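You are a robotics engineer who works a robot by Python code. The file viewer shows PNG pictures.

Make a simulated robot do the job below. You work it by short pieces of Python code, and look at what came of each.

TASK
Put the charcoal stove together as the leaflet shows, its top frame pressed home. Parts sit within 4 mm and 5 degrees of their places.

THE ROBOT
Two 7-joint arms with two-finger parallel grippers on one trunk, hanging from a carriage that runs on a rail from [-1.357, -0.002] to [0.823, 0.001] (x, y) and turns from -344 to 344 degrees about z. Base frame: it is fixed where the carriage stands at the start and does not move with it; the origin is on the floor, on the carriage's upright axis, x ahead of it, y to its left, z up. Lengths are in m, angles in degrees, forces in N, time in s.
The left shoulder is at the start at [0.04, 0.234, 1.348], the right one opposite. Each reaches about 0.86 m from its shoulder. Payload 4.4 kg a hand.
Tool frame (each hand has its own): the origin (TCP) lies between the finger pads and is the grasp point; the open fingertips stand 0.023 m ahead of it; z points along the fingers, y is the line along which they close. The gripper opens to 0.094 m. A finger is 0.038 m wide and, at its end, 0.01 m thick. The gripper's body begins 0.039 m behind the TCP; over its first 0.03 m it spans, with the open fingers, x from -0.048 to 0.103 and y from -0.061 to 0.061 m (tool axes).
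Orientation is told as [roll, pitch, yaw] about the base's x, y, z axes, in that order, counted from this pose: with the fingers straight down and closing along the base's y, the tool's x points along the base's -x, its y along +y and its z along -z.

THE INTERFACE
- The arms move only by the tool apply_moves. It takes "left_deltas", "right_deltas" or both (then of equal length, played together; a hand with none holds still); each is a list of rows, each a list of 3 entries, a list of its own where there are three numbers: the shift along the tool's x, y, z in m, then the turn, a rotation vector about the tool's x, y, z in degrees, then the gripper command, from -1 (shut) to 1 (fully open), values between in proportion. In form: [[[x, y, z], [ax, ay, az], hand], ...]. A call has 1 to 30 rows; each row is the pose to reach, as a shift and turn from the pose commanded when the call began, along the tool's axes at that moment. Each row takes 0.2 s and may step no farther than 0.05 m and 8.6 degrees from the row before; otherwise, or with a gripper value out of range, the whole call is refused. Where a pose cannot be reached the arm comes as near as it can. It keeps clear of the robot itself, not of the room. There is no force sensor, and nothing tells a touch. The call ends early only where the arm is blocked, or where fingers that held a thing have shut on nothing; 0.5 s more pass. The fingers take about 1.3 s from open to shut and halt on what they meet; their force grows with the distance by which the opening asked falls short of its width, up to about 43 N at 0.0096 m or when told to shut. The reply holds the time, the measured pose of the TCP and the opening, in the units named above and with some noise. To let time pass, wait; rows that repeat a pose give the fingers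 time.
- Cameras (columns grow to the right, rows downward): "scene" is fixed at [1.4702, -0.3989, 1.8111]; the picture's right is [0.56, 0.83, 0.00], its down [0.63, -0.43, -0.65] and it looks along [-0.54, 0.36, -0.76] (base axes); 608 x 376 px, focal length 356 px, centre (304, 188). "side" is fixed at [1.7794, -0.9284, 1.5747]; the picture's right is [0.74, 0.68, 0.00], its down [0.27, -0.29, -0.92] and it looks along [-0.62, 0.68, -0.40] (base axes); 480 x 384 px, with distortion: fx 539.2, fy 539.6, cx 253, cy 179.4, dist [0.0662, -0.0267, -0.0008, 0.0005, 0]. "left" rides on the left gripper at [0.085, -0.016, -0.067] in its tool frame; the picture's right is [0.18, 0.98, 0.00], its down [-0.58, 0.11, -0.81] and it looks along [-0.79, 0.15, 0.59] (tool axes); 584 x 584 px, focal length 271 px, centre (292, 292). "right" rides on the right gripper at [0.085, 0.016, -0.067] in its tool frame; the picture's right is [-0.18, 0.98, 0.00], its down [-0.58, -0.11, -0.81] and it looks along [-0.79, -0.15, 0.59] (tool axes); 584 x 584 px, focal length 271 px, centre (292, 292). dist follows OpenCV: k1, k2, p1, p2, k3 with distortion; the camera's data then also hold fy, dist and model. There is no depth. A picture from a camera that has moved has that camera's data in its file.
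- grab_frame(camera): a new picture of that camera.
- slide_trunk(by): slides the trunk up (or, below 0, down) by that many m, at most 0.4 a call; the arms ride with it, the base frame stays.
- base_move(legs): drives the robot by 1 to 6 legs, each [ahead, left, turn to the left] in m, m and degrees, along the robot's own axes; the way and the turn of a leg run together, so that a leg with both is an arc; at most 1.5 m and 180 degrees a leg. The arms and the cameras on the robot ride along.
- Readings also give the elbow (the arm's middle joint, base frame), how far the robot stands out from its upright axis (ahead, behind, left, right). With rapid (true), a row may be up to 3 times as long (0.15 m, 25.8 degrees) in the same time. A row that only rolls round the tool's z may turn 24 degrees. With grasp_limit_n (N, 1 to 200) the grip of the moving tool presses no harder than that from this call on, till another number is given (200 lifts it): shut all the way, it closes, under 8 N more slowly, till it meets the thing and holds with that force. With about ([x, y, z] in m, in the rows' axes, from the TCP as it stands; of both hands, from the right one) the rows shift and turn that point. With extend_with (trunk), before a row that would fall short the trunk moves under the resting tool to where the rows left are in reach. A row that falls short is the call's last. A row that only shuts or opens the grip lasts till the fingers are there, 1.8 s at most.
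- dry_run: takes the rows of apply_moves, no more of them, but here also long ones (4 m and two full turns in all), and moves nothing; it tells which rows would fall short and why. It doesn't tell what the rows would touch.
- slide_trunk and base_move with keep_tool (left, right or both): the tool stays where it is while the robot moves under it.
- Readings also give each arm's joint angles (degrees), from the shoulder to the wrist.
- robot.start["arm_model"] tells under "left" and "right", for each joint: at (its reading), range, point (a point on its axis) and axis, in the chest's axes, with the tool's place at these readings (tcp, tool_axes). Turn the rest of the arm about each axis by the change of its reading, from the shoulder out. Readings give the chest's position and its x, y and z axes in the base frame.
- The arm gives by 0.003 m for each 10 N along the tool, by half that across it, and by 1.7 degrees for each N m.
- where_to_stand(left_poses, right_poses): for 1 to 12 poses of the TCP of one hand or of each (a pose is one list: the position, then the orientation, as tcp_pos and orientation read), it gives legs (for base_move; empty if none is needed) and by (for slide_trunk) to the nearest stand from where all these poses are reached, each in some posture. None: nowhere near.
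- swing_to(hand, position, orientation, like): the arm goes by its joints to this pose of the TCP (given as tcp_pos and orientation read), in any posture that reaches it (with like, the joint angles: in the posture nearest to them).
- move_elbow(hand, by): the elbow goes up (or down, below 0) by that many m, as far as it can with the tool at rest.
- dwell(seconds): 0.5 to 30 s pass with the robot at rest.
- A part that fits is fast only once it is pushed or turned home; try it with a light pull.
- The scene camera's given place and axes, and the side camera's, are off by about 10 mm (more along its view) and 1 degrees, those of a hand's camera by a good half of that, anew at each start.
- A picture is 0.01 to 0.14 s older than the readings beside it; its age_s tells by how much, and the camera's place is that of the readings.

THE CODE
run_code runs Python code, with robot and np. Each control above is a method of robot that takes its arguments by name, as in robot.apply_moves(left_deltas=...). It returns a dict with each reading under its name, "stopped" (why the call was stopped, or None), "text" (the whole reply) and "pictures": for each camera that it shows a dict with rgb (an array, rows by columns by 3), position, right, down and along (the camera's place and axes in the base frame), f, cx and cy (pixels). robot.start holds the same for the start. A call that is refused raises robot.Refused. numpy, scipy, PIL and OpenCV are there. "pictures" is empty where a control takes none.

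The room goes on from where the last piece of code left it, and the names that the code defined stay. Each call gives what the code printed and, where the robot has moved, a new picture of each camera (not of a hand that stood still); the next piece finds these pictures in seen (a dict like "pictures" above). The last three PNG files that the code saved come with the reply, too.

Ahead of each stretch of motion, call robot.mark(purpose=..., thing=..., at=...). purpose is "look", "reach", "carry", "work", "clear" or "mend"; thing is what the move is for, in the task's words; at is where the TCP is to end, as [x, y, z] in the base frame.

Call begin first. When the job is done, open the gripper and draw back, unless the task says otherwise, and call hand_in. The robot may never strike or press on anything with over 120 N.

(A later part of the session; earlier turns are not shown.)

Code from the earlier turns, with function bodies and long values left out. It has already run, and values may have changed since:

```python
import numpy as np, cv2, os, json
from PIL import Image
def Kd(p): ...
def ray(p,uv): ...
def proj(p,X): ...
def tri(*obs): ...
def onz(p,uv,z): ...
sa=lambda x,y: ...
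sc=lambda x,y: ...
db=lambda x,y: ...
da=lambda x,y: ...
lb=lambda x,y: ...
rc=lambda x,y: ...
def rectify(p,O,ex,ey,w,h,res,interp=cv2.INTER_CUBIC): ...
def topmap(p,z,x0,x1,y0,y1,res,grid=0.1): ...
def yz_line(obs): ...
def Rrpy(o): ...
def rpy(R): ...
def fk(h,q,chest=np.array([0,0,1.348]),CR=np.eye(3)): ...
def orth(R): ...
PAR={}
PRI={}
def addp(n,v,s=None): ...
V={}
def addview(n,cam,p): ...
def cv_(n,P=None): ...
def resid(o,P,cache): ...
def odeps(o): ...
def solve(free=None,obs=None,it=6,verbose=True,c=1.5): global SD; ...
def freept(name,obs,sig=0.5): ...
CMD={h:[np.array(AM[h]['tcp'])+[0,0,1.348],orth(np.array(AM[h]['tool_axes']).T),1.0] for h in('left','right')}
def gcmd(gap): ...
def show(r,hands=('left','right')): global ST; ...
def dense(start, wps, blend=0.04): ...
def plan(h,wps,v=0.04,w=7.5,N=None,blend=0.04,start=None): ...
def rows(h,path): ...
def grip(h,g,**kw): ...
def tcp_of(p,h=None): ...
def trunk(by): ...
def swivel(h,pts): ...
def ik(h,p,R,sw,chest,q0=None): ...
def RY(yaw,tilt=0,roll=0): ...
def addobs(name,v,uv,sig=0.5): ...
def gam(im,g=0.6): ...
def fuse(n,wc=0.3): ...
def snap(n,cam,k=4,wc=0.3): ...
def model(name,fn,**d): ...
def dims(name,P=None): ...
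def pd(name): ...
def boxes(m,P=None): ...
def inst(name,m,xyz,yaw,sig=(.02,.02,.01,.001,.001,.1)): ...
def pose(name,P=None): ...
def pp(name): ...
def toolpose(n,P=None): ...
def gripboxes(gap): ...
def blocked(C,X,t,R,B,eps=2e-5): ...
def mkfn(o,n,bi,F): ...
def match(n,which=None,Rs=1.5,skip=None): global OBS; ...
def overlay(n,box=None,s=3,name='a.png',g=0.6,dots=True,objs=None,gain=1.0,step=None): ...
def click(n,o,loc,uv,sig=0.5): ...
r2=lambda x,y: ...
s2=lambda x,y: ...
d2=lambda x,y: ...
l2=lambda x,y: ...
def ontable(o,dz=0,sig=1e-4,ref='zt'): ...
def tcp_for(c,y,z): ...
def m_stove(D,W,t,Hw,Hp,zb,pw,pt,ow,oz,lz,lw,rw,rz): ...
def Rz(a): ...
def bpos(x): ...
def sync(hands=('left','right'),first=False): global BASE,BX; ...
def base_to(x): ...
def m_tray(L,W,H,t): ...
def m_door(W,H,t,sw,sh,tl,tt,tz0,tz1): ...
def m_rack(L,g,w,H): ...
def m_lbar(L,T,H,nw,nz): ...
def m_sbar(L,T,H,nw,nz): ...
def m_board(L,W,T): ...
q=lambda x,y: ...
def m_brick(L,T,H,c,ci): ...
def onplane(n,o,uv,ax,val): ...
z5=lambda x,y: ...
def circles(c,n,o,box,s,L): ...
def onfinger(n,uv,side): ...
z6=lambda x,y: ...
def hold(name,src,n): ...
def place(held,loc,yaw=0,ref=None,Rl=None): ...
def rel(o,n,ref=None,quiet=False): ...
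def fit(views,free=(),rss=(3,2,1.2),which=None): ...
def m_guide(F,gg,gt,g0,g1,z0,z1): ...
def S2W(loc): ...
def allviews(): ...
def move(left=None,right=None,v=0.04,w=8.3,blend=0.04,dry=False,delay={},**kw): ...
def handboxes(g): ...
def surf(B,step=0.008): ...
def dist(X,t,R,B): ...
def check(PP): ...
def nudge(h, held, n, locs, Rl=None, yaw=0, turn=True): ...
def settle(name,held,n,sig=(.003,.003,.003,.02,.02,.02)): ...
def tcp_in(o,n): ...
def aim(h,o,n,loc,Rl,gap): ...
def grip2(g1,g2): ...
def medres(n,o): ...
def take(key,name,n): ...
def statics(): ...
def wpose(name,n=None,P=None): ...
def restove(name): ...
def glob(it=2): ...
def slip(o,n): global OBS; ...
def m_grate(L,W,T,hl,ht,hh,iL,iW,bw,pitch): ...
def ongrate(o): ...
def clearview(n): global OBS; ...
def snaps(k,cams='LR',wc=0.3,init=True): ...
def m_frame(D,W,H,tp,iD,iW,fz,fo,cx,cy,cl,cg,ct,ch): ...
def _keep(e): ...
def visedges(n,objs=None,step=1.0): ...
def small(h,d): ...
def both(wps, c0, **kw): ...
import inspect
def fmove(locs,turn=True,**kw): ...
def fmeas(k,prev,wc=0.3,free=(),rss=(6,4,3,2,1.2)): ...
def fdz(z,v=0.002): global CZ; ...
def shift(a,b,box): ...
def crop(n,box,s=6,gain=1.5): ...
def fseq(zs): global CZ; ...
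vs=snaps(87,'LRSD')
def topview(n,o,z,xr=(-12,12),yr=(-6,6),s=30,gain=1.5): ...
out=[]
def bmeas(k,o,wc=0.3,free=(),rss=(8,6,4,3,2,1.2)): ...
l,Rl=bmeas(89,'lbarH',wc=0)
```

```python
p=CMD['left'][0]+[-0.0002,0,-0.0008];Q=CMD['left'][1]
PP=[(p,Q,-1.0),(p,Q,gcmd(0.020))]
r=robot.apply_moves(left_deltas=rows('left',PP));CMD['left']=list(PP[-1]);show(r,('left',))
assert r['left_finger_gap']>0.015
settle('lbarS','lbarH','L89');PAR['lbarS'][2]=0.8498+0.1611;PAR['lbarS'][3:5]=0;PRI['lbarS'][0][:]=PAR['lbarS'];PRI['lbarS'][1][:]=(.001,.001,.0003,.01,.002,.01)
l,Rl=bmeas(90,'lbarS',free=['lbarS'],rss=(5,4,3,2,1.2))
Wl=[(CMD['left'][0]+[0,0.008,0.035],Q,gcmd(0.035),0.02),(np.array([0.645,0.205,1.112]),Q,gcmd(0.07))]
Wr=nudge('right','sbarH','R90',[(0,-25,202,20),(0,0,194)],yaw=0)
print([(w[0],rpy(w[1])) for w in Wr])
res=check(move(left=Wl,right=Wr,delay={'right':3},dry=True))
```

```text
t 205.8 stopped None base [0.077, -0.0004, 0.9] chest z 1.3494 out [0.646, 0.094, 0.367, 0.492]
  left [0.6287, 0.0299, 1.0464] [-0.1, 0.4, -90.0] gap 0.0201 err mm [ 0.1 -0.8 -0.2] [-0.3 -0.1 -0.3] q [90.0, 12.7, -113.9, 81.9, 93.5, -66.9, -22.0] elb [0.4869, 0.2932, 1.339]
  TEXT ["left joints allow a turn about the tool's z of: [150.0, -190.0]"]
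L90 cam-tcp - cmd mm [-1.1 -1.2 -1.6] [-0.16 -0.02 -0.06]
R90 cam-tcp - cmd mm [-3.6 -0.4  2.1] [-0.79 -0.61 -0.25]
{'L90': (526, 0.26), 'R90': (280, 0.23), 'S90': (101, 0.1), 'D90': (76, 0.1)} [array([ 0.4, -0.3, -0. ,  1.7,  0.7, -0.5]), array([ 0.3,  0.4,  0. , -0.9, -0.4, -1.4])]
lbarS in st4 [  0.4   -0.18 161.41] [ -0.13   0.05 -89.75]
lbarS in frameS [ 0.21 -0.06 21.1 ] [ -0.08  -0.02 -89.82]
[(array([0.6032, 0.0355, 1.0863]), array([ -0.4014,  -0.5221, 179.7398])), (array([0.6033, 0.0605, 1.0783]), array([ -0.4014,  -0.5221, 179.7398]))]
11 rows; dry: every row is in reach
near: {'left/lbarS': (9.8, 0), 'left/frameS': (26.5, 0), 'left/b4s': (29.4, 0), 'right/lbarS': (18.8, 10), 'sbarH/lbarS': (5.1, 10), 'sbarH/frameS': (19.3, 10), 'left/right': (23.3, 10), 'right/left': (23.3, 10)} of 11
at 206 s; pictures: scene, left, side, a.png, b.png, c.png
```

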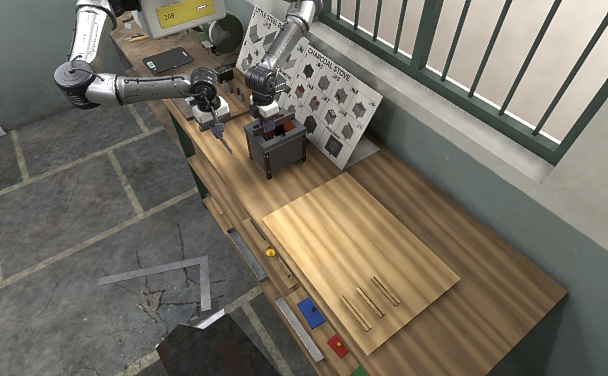

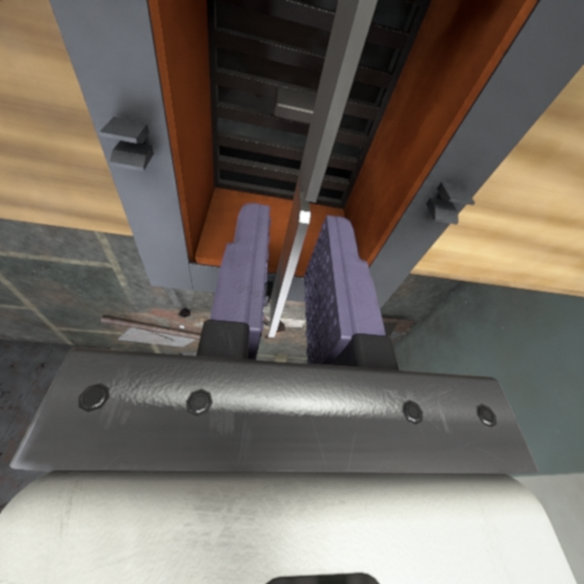

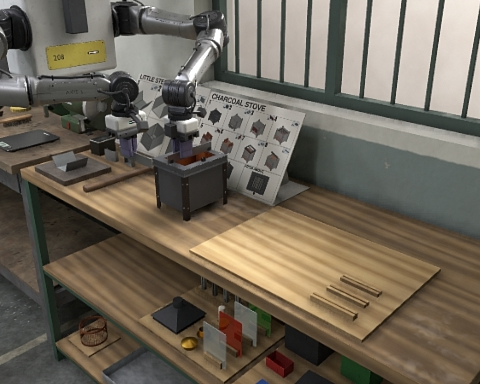

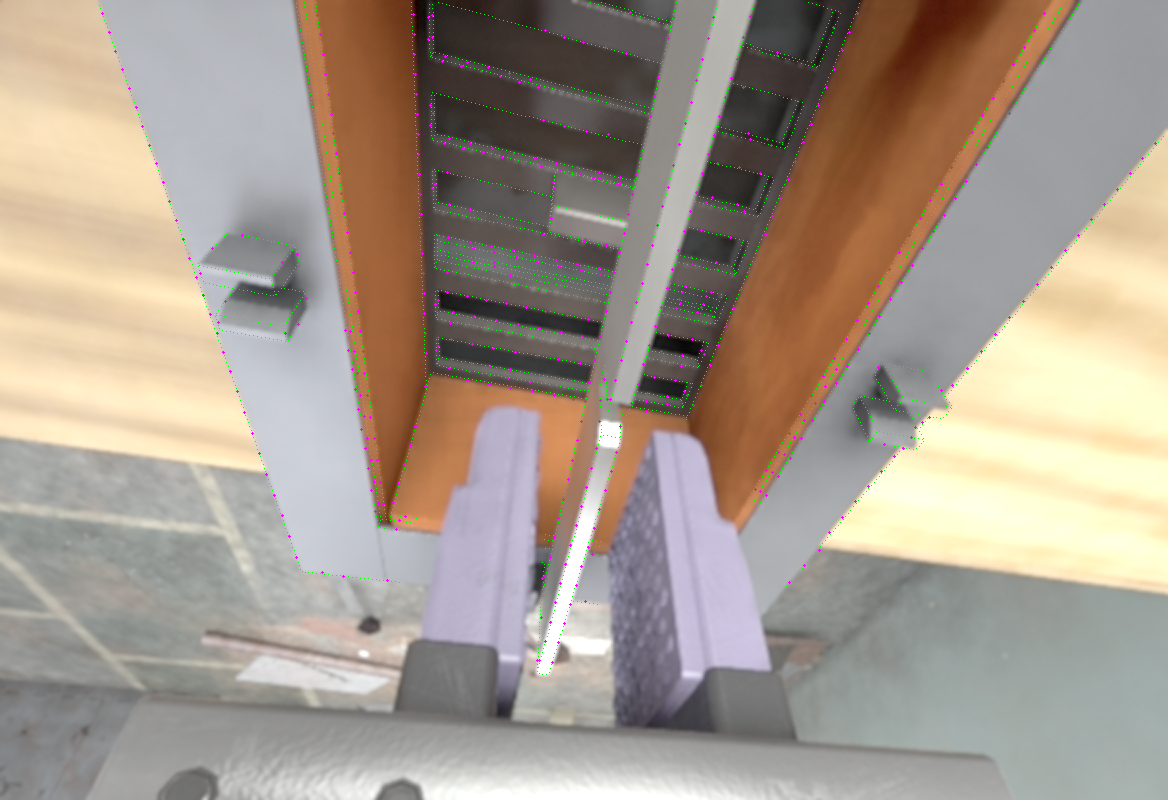

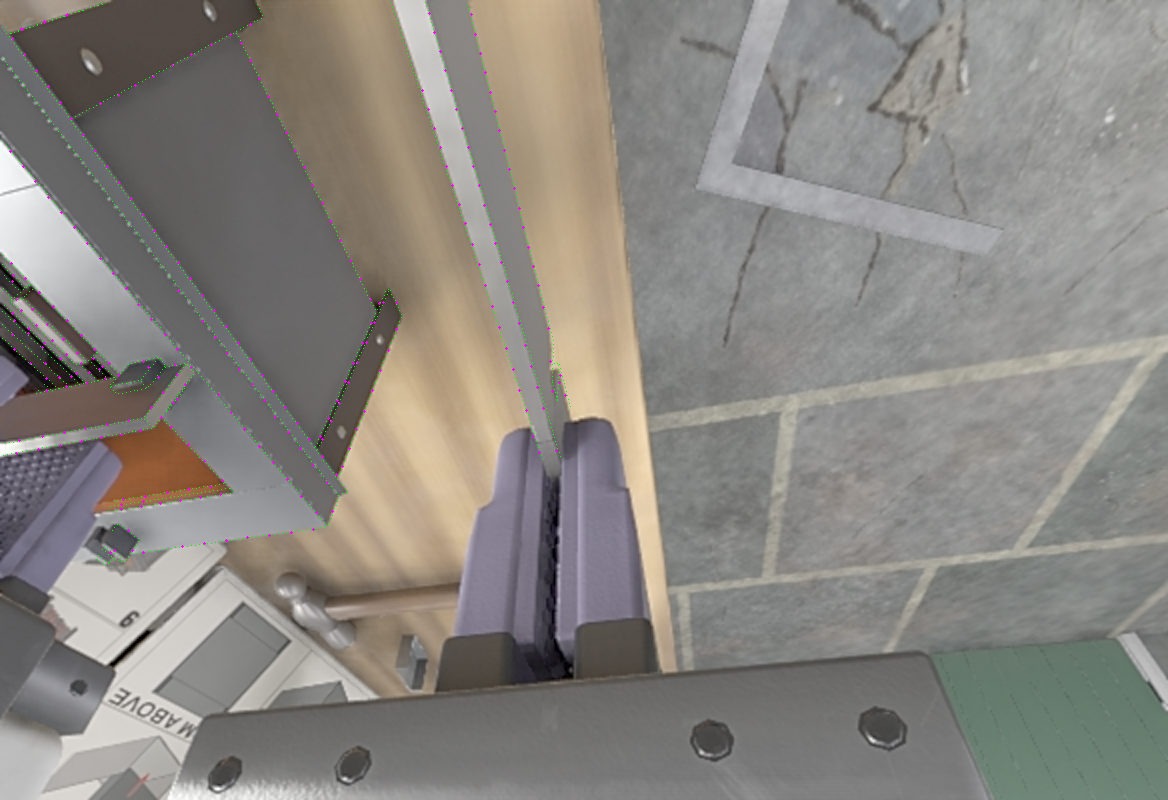

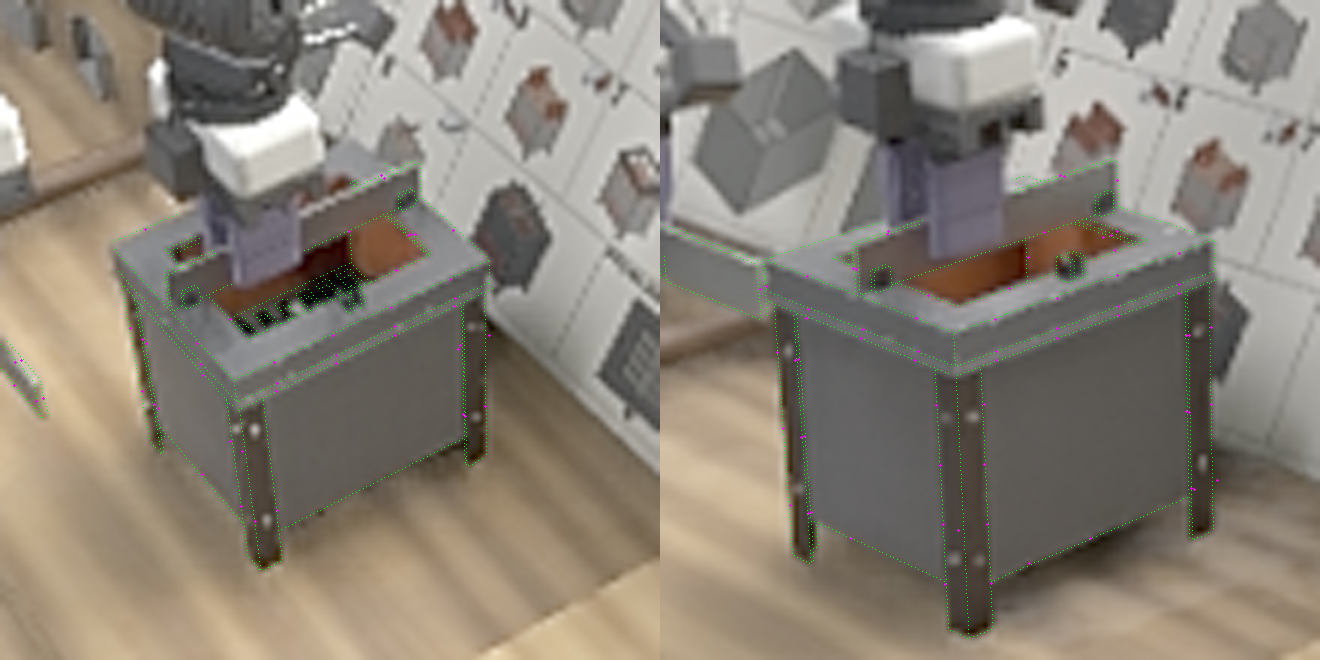

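```python
robot.mark(purpose='carry',thing='short bar',at=[0.602,0.059,1.047])
Wl=[(CMD['left'][0]+[0,0.008,0.035],Q,gcmd(0.035),0.02),(np.array([0.650,0.208,1.114]),Q,gcmd(0.08))]
Wr=nudge('right','sbarH','R90',[(0,-25,202,20),(0,0,195.5)],yaw=0)
move(left=Wl,right=Wr,delay={'right':3})
l,Rl=bmeas(91,'sbarH');rel('sbarH','R91','lbarS')
```

```text
t 208.4 stopped None base [0.077, -0.0004, 0.9] chest z 1.3496 out [0.64, 0.094, 0.507, 0.314]
  left [0.6504, 0.2085, 1.1135] [-0.1, 0.4, -90.0] gap 0.081 err mm [ 0.4  0.5 -0.5] [-0.3 -0.1 -0.3] q [98.1, 34.8, -114.6, 90.1, 96.7, -70.6, -37.9] elb [0.4373, 0.4305, 1.3823]
  right [0.603, 0.0606, 1.0797] [0.2, -0.1, 179.7] gap 0.0021 err mm [-0.3  0.1 -0.1] [-0.6 -0.4 -0. ] q [74.6, 7.0, -86.0, 80.9, 74.5, -89.7, -105.6] elb [0.4858, -0.2443, 1.2494]
  TEXT ["left joints allow a turn about the tool's z of: [130.0, -220.0]", "right joints allow a turn about the tool's z of: [290.0, -60.0]"]
L91 cam-tcp - cmd mm [-1.8 -0.8 -1.1] [-0.15 -0.1  -0.24]
R91 cam-tcp - cmd mm [-2.2  0.9 -0.1] [-0.58 -0.54 -0.11]
{'L91': (161, 0.3), 'R91': (542, 0.23), 'S91': (100, 0.11), 'D91': (79, 0.1)} [array([ 0.2,  0.5, -0.2,  0.3,  0.1, -1.4]), array([ 0.6, -0.6,  0.4, -0.4, -0.2, -0.9])]
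sbarH in st4 [  1.26  -0.31 193.31] [0.15 0.01 0.18]
sbarH in frameS [ 1.04 -0.14 53.  ] [ 0.08 -0.05  0.11]
sbarH in lbarS [ 0.1   0.78 31.9 ] [ 0.1  -0.13 89.93]
at 208 s; pictures: scene, right, left, side, a.png, b.png, c.png
```

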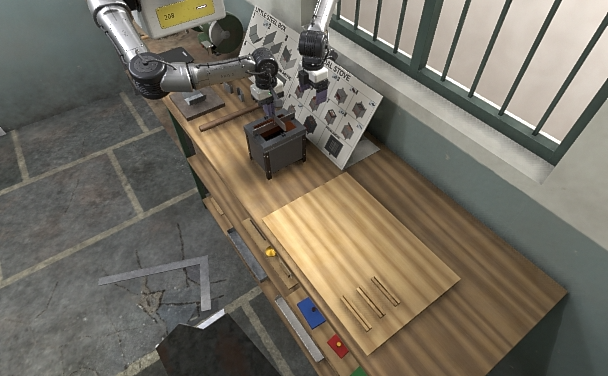

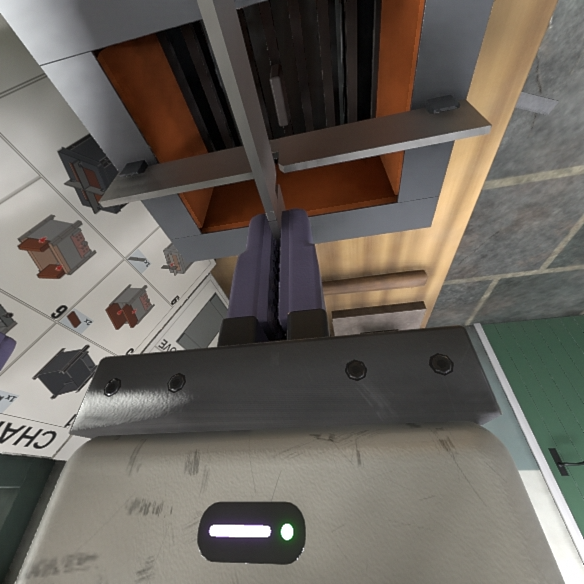

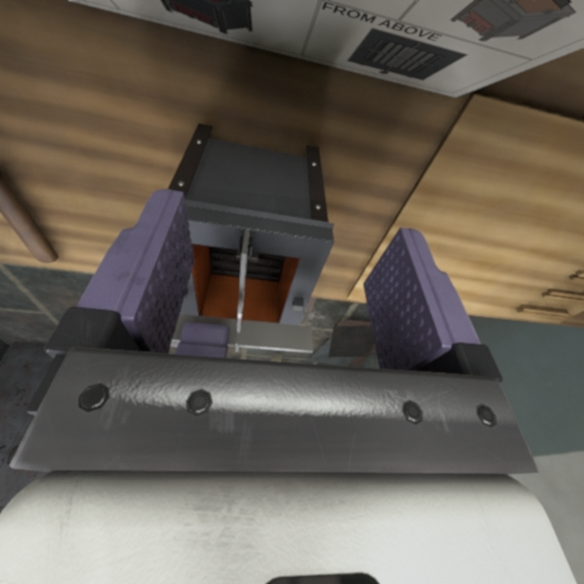

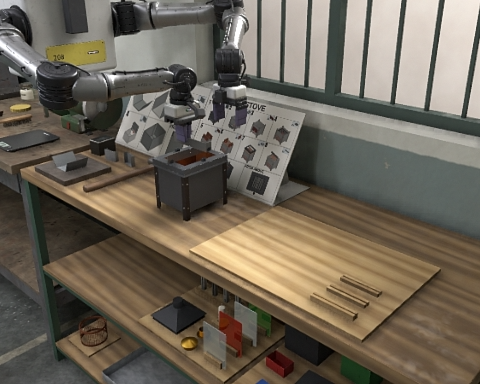

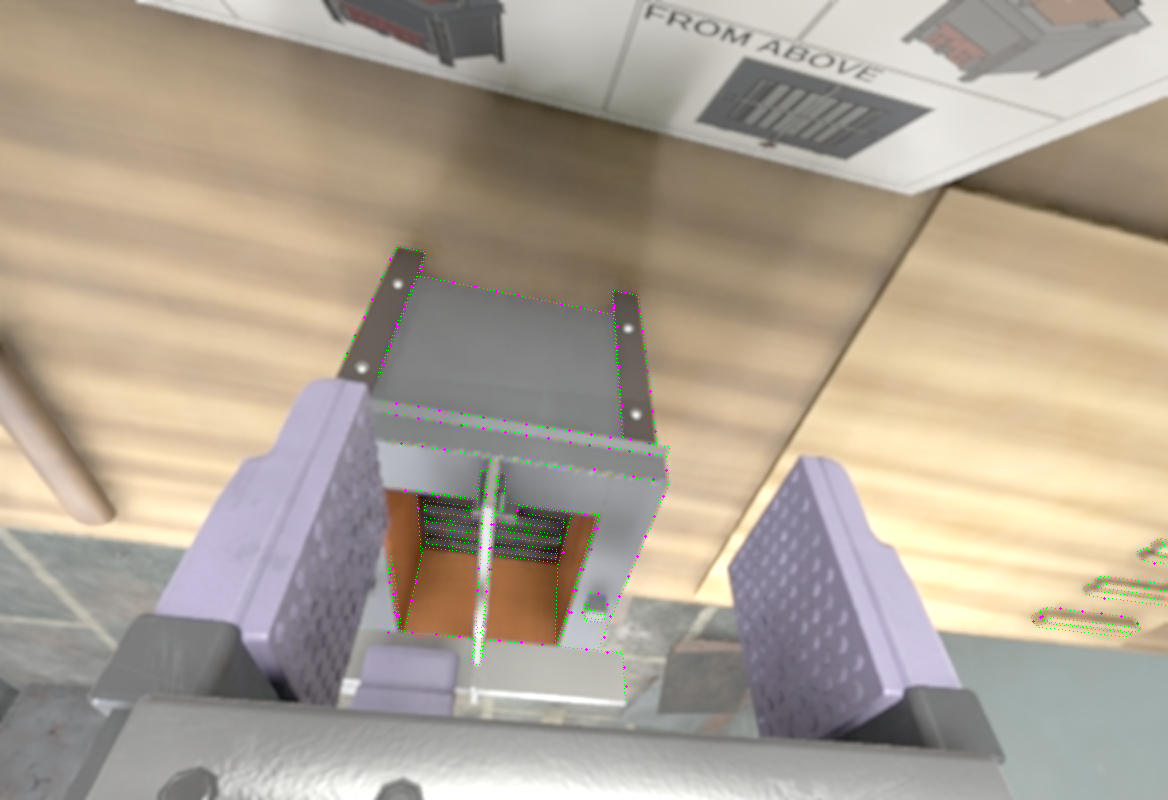

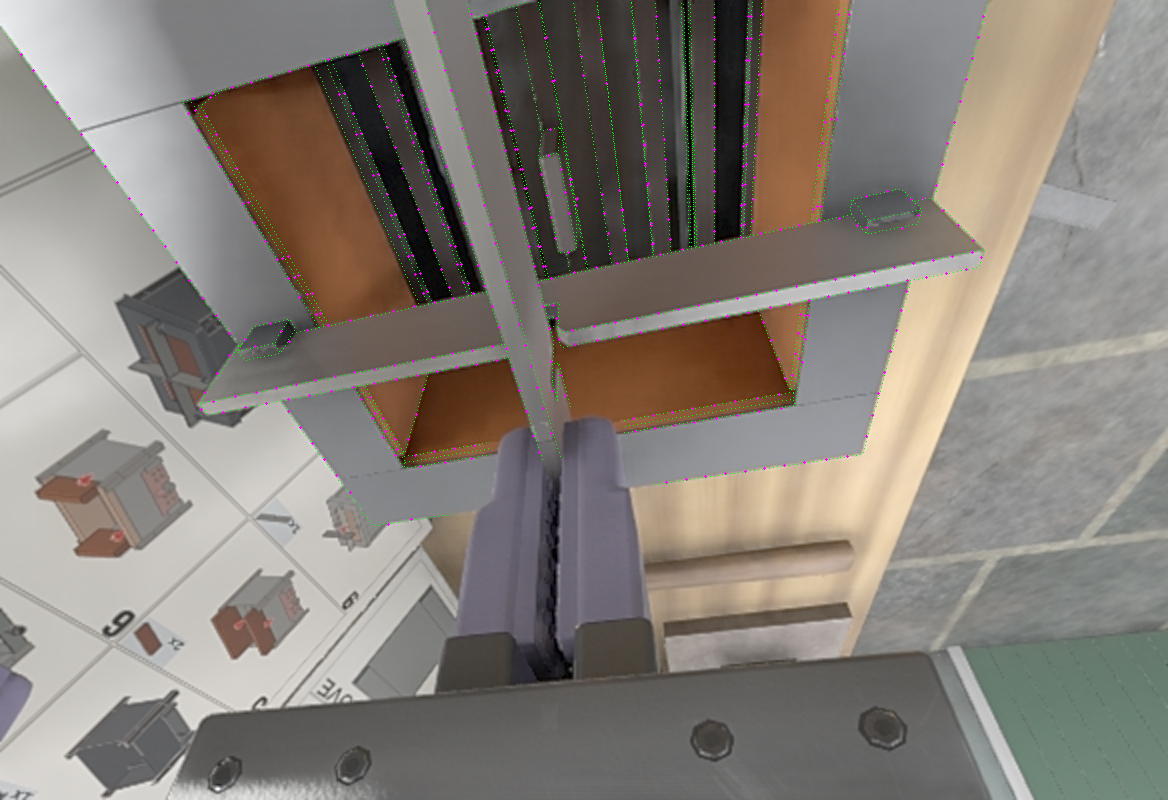

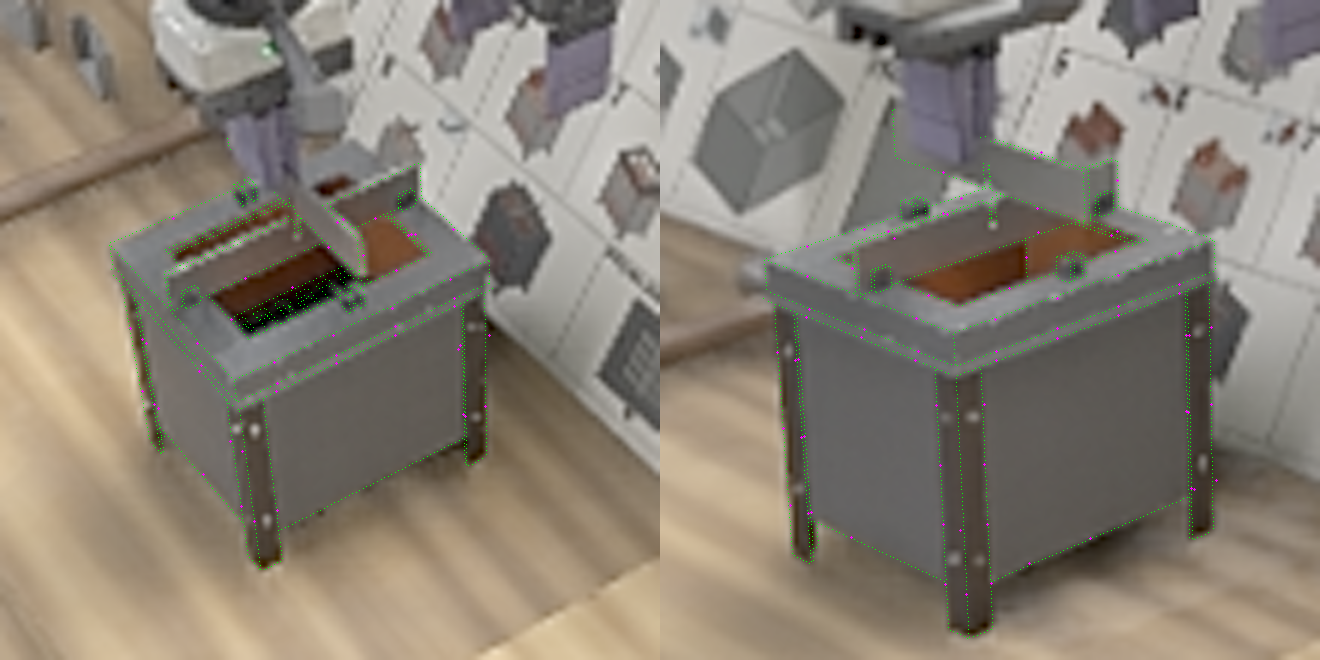

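```python
vs=['L91','R91','S91','D91']
PRI['sbarH'][1][:]=(.001,.0003,.0003,.004,.003,.005)
fit(vs,free=['sbarH','lbarS'],rss=(2,1.5,1.2));print(PAR['sbarH']);rel('lbarS','R91');rel('sbarH','R91');rel('sbarH','R91','lbarS')
a=overlay('L91',(205,300,325,365),10,None,gain=1.2,g=1);b=overlay('L91',(205,300,325,365),10,None,gain=1.2,g=1,objs=[]);Image.fromarray(np.vstack([a,b])).save('a.png')
a=overlay('R91',(240,135,305,235),10,None,gain=1.4,g=1);b=overlay('R91',(240,135,305,235),10,None,gain=1.4,g=1,objs=[]);Image.fromarray(np.hstack([a,b])).save('b.png')
```

```text
{'L91': (156, 0.3), 'R91': (539, 0.2), 'S91': (99, 0.12), 'D91': (78, 0.1)} [array([ 0.2,  0.2,  0.1,  0.3,  0.1, -1.3]), array([ 0.6, -0.7,  0.5, -0.3, -0.2, -0.5])]
[-0.0256 -0.0004 -0.0362  0.0007  0.0042 -3.1387]
lbarS in st4 [  0.45   0.08 161.3 ] [  0.04   0.13 -89.83]
sbarH in st4 [ -0.17   0.07 192.82] [-0.05  0.26 -0.12]
sbarH in lbarS [-0.06 -0.6  31.52] [-0.18  0.29 89.7 ]
at 208 s; pictures: a.png, b.png
```

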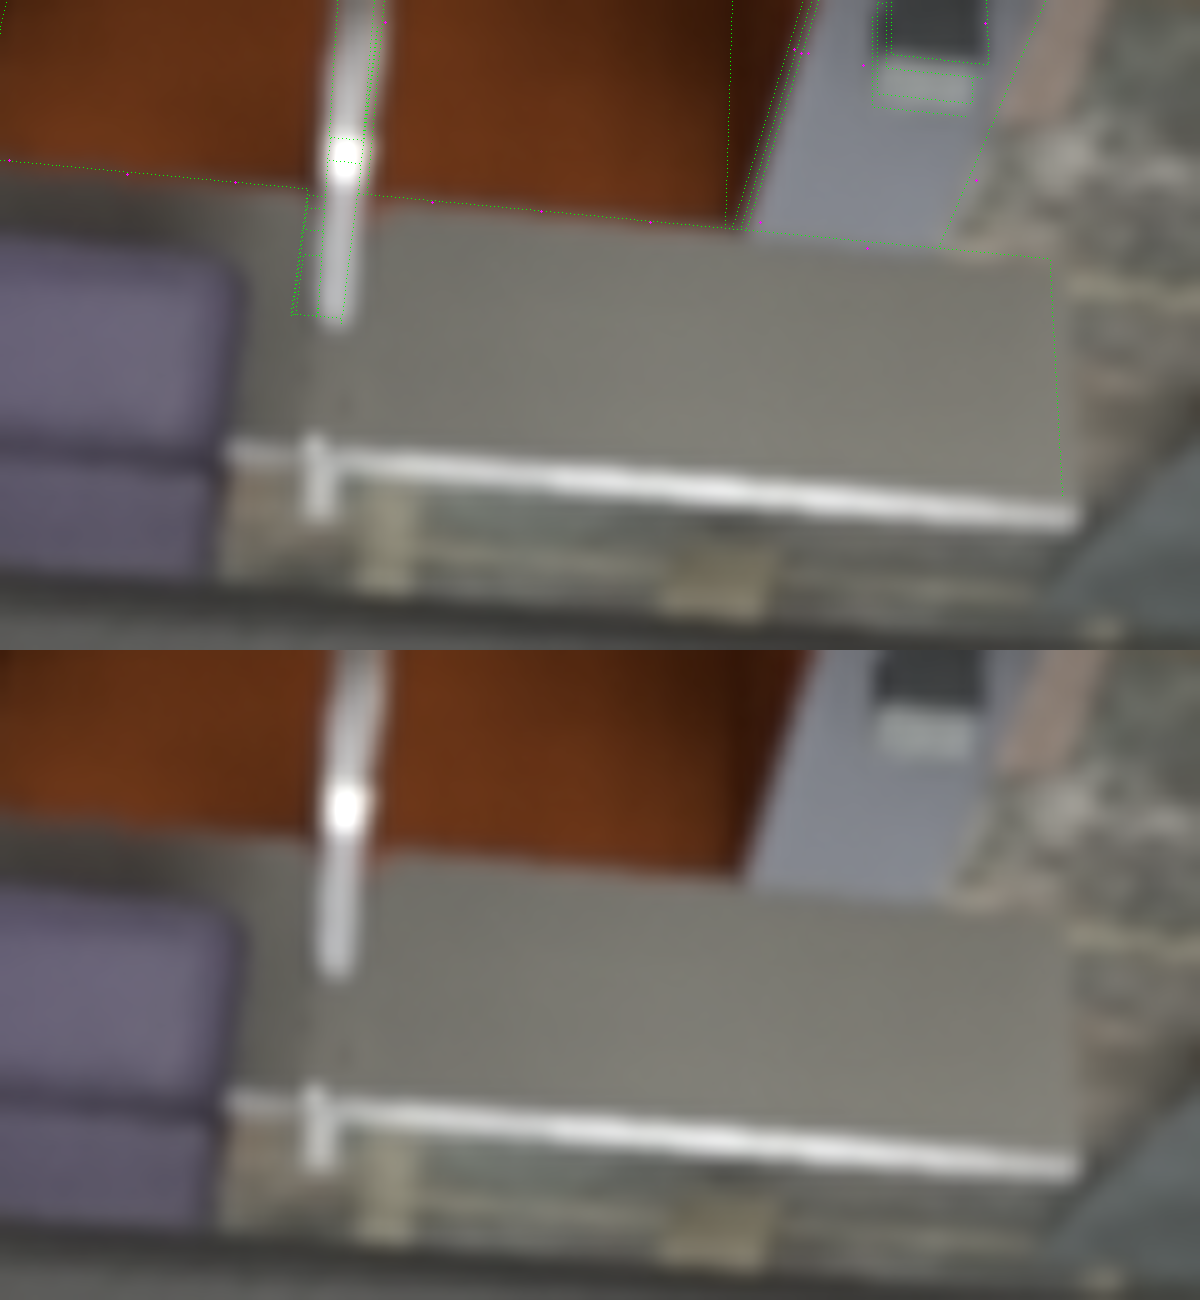

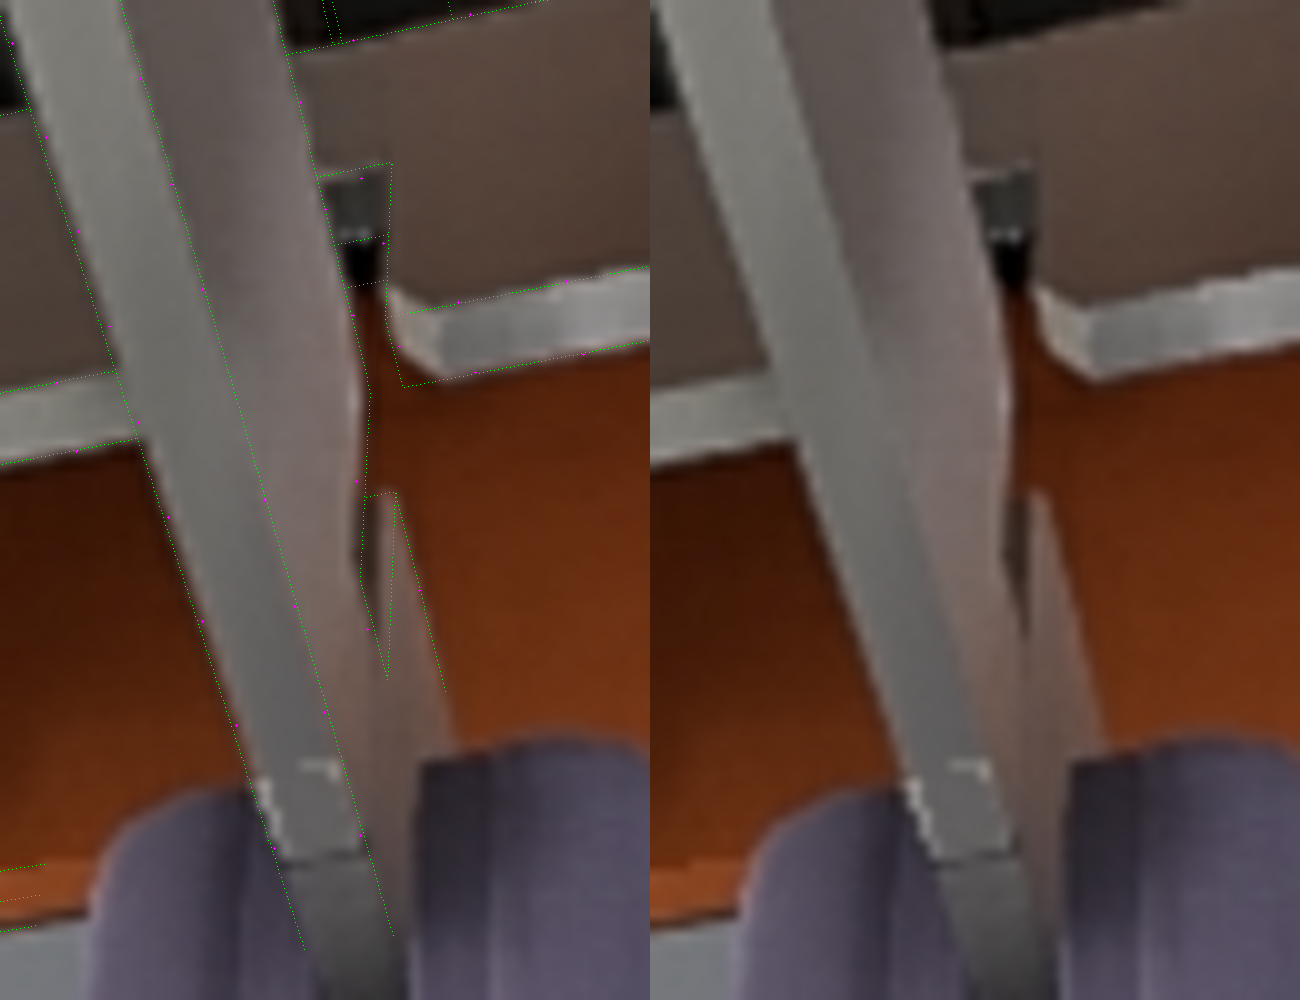

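```python
PAR['sbarH'][:]=[-0.0271,-0.00025,-0.0360,0.002,0.0,-3.137];PRI['sbarH'][0][:]=PAR['sbarH'];PRI['sbarH'][1][:]=(.00002,.0003,.0001,.004,.0005,.005)
fit(vs,free=['sbarH','lbarS'],rss=(2,1.5,1.2));print(PAR['sbarH']);ll,_=rel('lbarS','R91');rel('sbarH','R91');rel('sbarH','R91','lbarS')
X0=ll[0]*1000
move(right=nudge('right','sbarH','R91',[(X0,0,186.5)],yaw=0,turn=False),v=0.004)
l,Rl=bmeas(92,'sbarH');rel('sbarH','R92','lbarS')
def zoom(k):
    a=overlay('L%s'%k,(205,285,325,350),10,None,gain=1.2,g=1);b=overlay('L%s'%k,(205,285,325,350),10,None,gain=1.2,g=1,objs=[]);Image.fromarray(np.vstack([a,b])).save('a.png')
    a=overlay('R%s'%k,(240,135,305,235),10,None,gain=1.4,g=1);b=overlay('R%s'%k,(240,135,305,235),10,None,gain=1.4,g=1,objs=[]);Image.fromarray(np.hstack([a,b])).save('b.png')
zoom(92)
```

```text
{'L91': (156, 0.29), 'R91': (544, 0.2), 'S91': (100, 0.11), 'D91': (78, 0.1)} [array([ 0.2,  0.2,  0.1,  0.4,  0.1, -1.3]), array([ 0.6, -0.7,  0.5, -0.3, -0.2, -0.5])]
[-0.0271 -0.0004 -0.0361  0.0012  0.0001 -3.1398]
lbarS in st4 [  0.45   0.07 161.3 ] [  0.05   0.13 -89.83]
sbarH in st4 [  1.32   0.07 192.92] [-0.02  0.02 -0.18]
sbarH in lbarS [-0.07  0.89 31.62] [-0.15  0.06 89.65]
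t 209.4 stopped None base [0.077, -0.0004, 0.9] chest z 1.3496 out [0.639, 0.094, 0.507, 0.313]
  right [0.6017, 0.0614, 1.0725] [0.1, 0.0, 179.7] gap 0.0021 err mm [-0.7  1.  -0.9] [-0.5 -0.5 -0. ] q [74.1, 6.9, -86.3, 80.7, 74.1, -89.2, -105.7] elb [0.4849, -0.2401, 1.2488]
  TEXT ["right joints allow a turn about the tool's z of: [290.0, -60.0]"]
L92 cam-tcp - cmd mm [-1.8 -0.7 -1.2] [-0.16 -0.1  -0.23]
R92 cam-tcp - cmd mm [-1.2  0.4  0.2] [-0.67 -0.5   0.09]
{'L92': (166, 0.31), 'R92': (554, 0.2), 'S92': (100, 0.11), 'D92': (80, 0.1)} [array([ 0.2,  0.1,  0. ,  0. ,  0.1, -1.6]), array([ 0.4, -0.1,  0.2, -0.2, -1.3, -0.2])]
sbarH in st4 [  0.34   0.71 186.87] [-0.    0.   -0.13]
sbarH in frameS [ 0.13  0.87 46.55] [-0.07 -0.05 -0.19]
sbarH in lbarS [-0.7  -0.09 25.56] [-0.13  0.05 89.7 ]
at 209 s; pictures: scene, right, side, c.png, a.png, b.png
```

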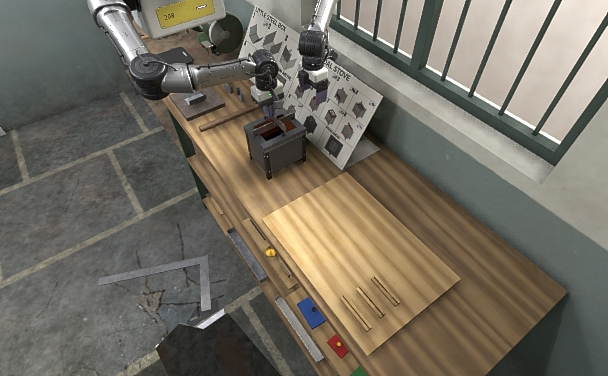

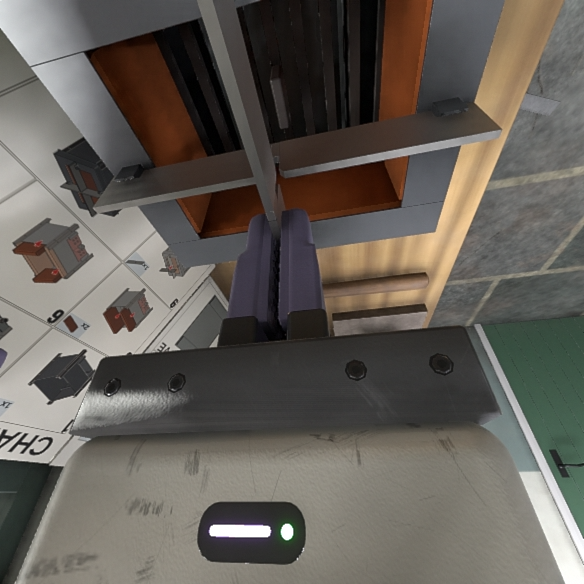

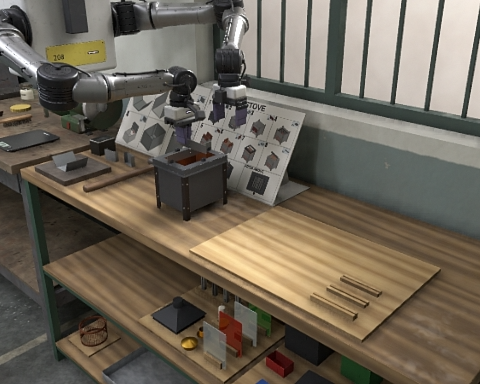

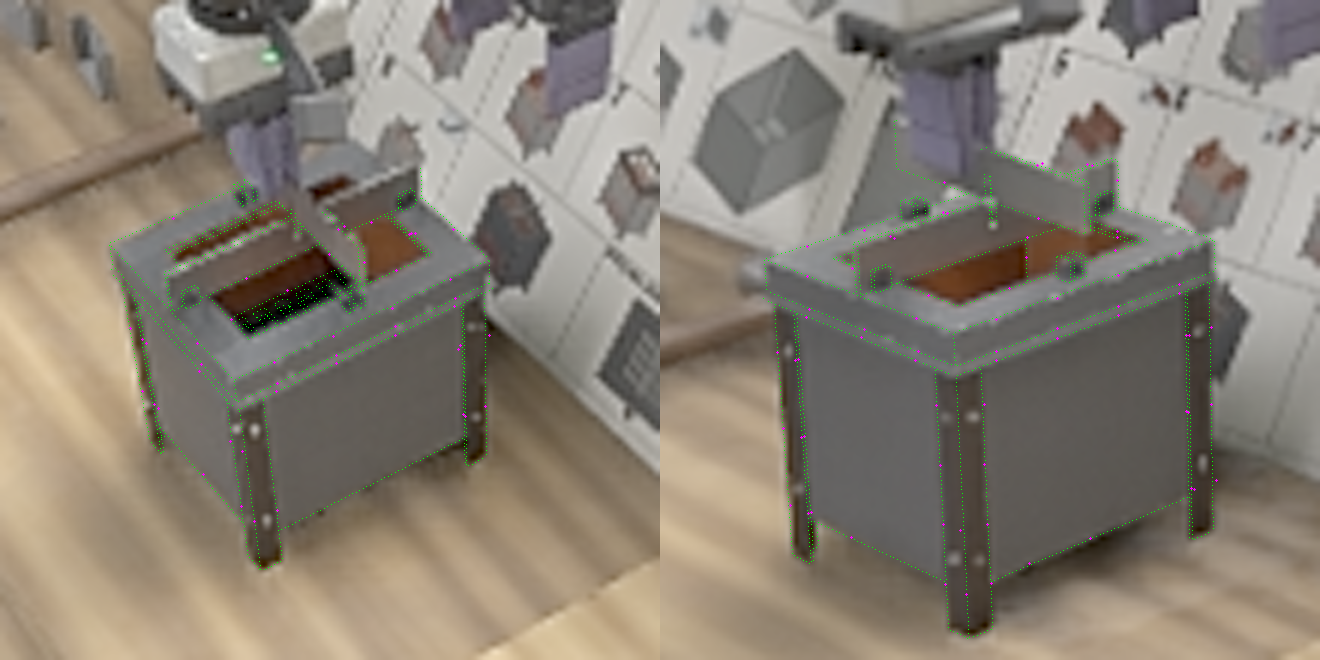

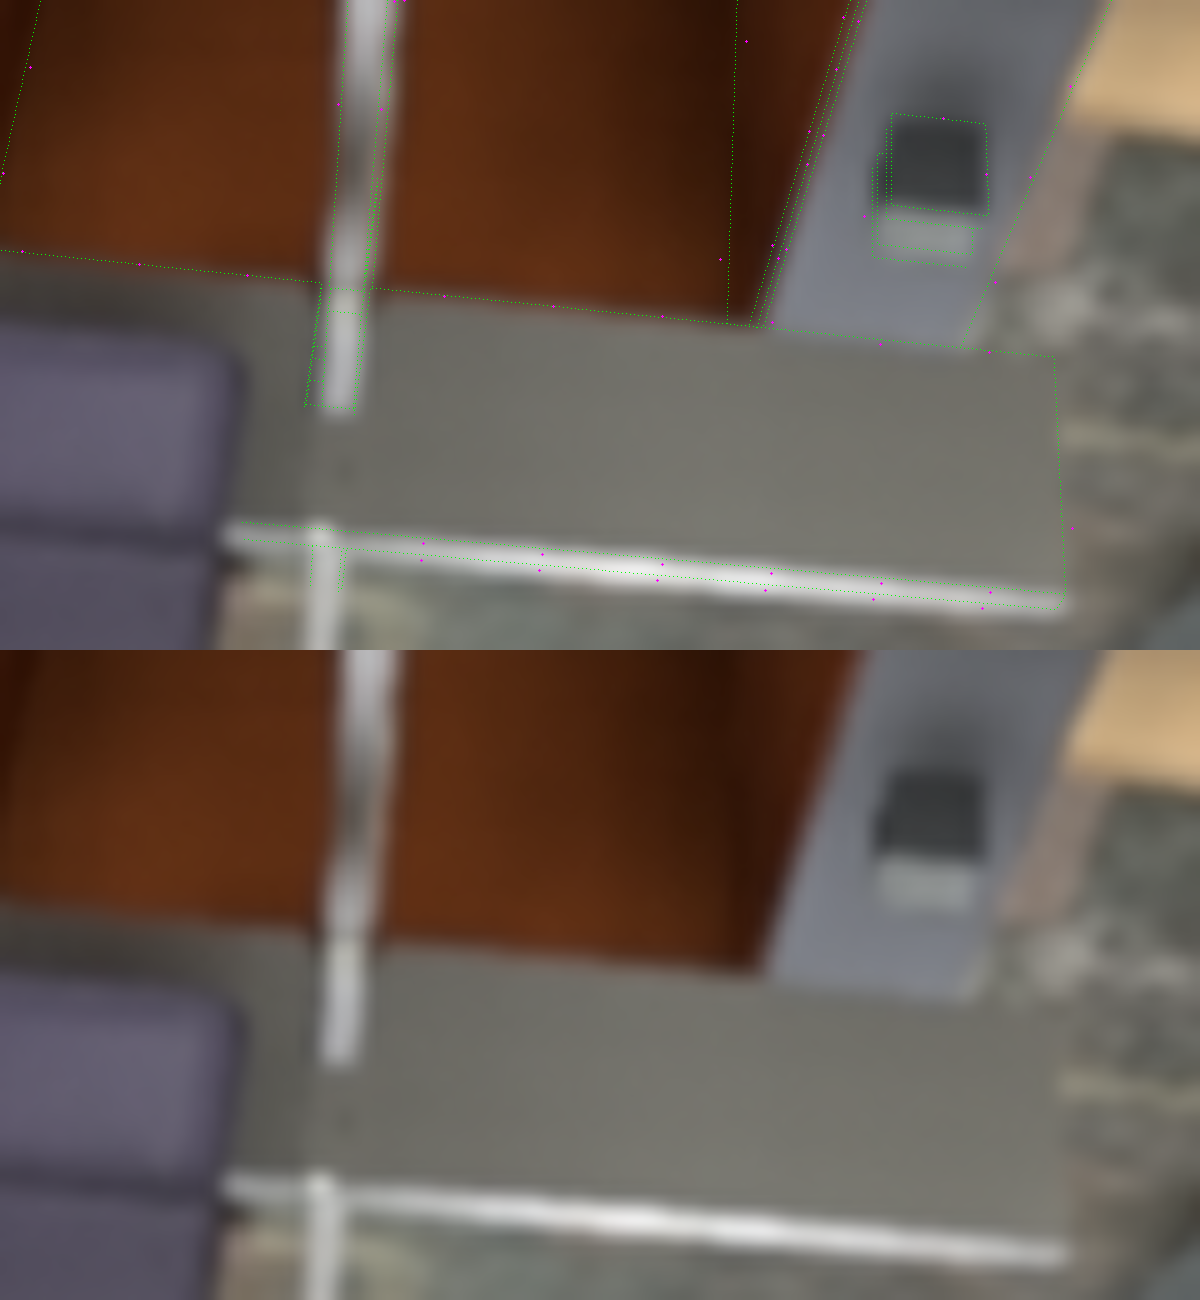

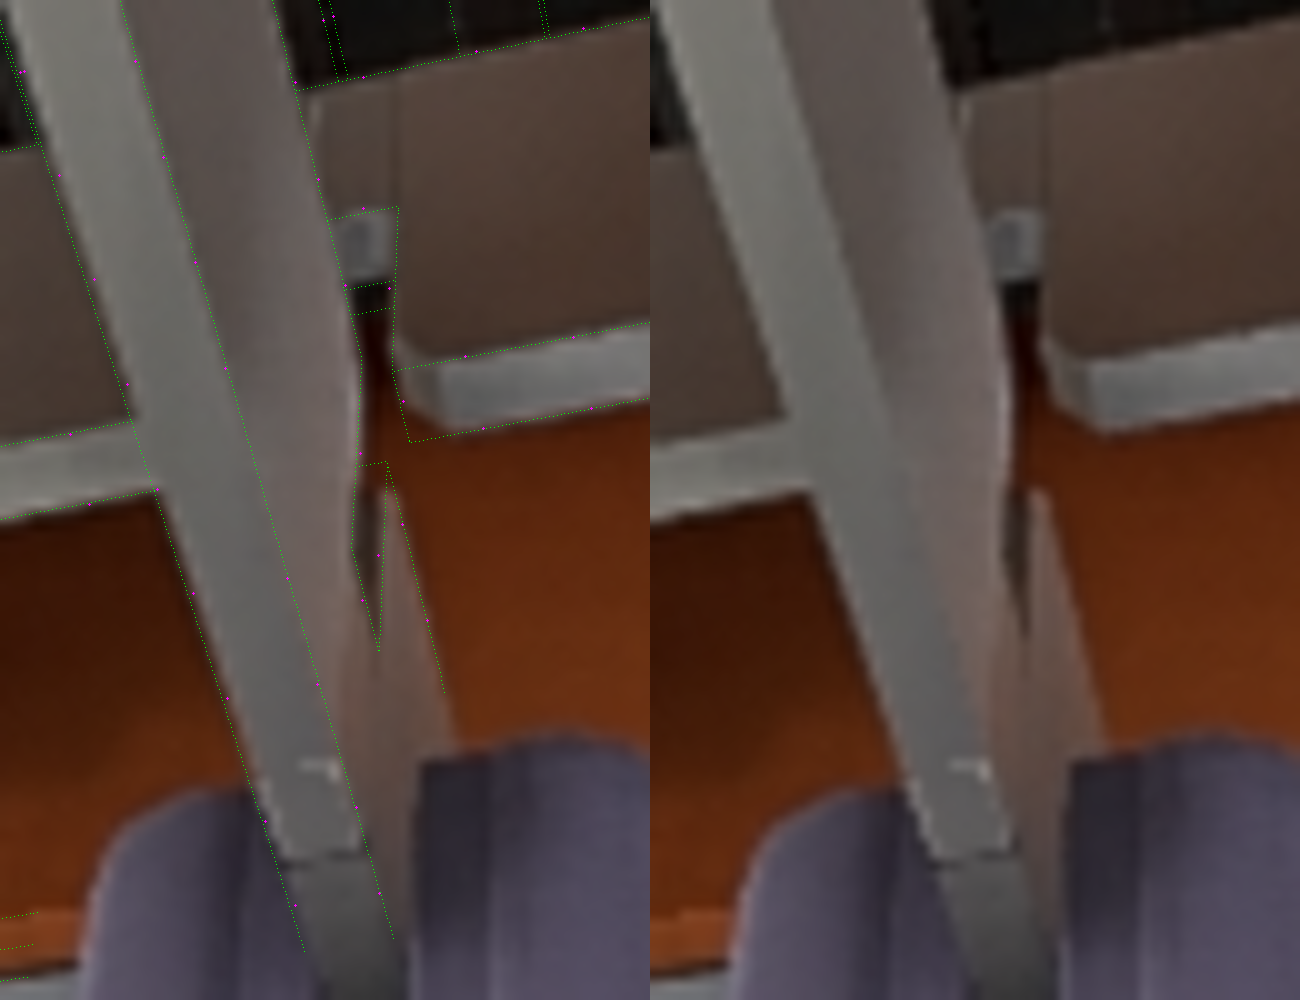

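```python
move(right=nudge('right','sbarH','R92',[(0.25,0.05,175.5)],yaw=0,turn=False),v=0.004)
l,Rl=bmeas(93,'sbarH',wc=0);l2_,_=rel('sbarH','R93','lbarS');print(medres('R93','lbarS'),medres('L93','lbarS'))
zoom(93)
assert np.abs(l2_[:2]).max()<0.001 and abs(l[2]-0.1755)<0.0015
move(right=nudge('right','sbarH','R93',[(0.25,0.05,172),(0.25,0.05,160.6)],yaw=0,turn=False),v=0.004)
l,Rl=bmeas(94,'sbarH',wc=0);rel('sbarH','R94','lbarS');print(medres('R94','lbarS'),medres('L94','lbarS'),medres('R94','sbarH'),medres('L94','sbarH'))
overlay('L94',(170,195,350,365),6,'a.png',gain=1.4);
```

```text
t 210.8 stopped None base [0.077, -0.0004, 0.9] chest z 1.3496 out [0.64, 0.094, 0.507, 0.313]
  right [0.6027, 0.0587, 1.0613] [0.2, -0.1, 179.7] gap 0.0021 err mm [ 0.4 -1.1 -0.7] [-0.6 -0.4 -0. ] q [73.2, 6.9, -86.8, 80.0, 73.3, -88.3, -106.2] elb [0.4812, -0.2442, 1.2395]
  TEXT ["right joints allow a turn about the tool's z of: [290.0, -60.0]"]
L93 cam-tcp - cmd mm [-1.7 -0.8 -1.1] [-0.16 -0.1  -0.23]
R93 cam-tcp - cmd mm [-1.5 -0.6  1. ] [-0.5  -0.47 -0.05]
{'L93': (164, 0.28), 'R93': (586, 0.22), 'S93': (98, 0.12), 'D93': (78, 0.1)} [array([ 0.2,  0.2, -0.3,  0.5,  0.1, -1.5]), array([-0.5, -0.2,  0.5,  0.3, -0.6, -0.7])]
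sbarH in st4 [  0.99  -0.79 175.21] [ 0.04  0.02 -0.15]
sbarH in frameS [ 0.79 -0.65 34.9 ] [-0.03 -0.04 -0.22]
sbarH in lbarS [ 0.83  0.55 13.91] [-0.09  0.06 89.68]
0.11450029536789519 0.3968793920090067
t 212.3 stopped None base [0.077, -0.0004, 0.9] chest z 1.3496 out [0.639, 0.094, 0.507, 0.312]
  right [0.6012, 0.0592, 1.0479] [0.2, 0.0, 179.7] gap 0.0021 err mm [-0.4 -1.4  0.5] [-0.6 -0.5 -0. ] q [72.1, 6.7, -87.5, 79.3, 72.2, -87.2, -106.4] elb [0.4786, -0.2393, 1.2347]
  TEXT ["right joints allow a turn about the tool's z of: [300.0, -60.0]"]
L94 cam-tcp - cmd mm [-1.7 -0.8 -1.1] [-0.16 -0.1  -0.23]
R94 cam-tcp - cmd mm [-0.8 -0.9  2. ] [-0.66 -0.7  -0.03]
{'L94': (173, 0.3), 'R94': (601, 0.2), 'S94': (97, 0.11), 'D94': (74, 0.1)} [array([ 0.1, -0.1, -0.1,  0.1,  0.2, -1.2]), array([-0.8, -0.5,  0.8, -0.2, -0.7, -1.1])]
sbarH in st4 [ -0.06  -0.1  161.31] [-0.03 -0.13 -0.14]
sbarH in frameS [-0.25  0.03 21.  ] [-0.1  -0.19 -0.2 ]
sbarH in lbarS [ 0.16 -0.51  0.01] [-0.16 -0.09 89.69]
0.11187852952042304 0.3101478171901477 0.29883313886779655 0.2061303610239406
at 212 s; pictures: scene, right, side, b.png, c.png, a.png
```

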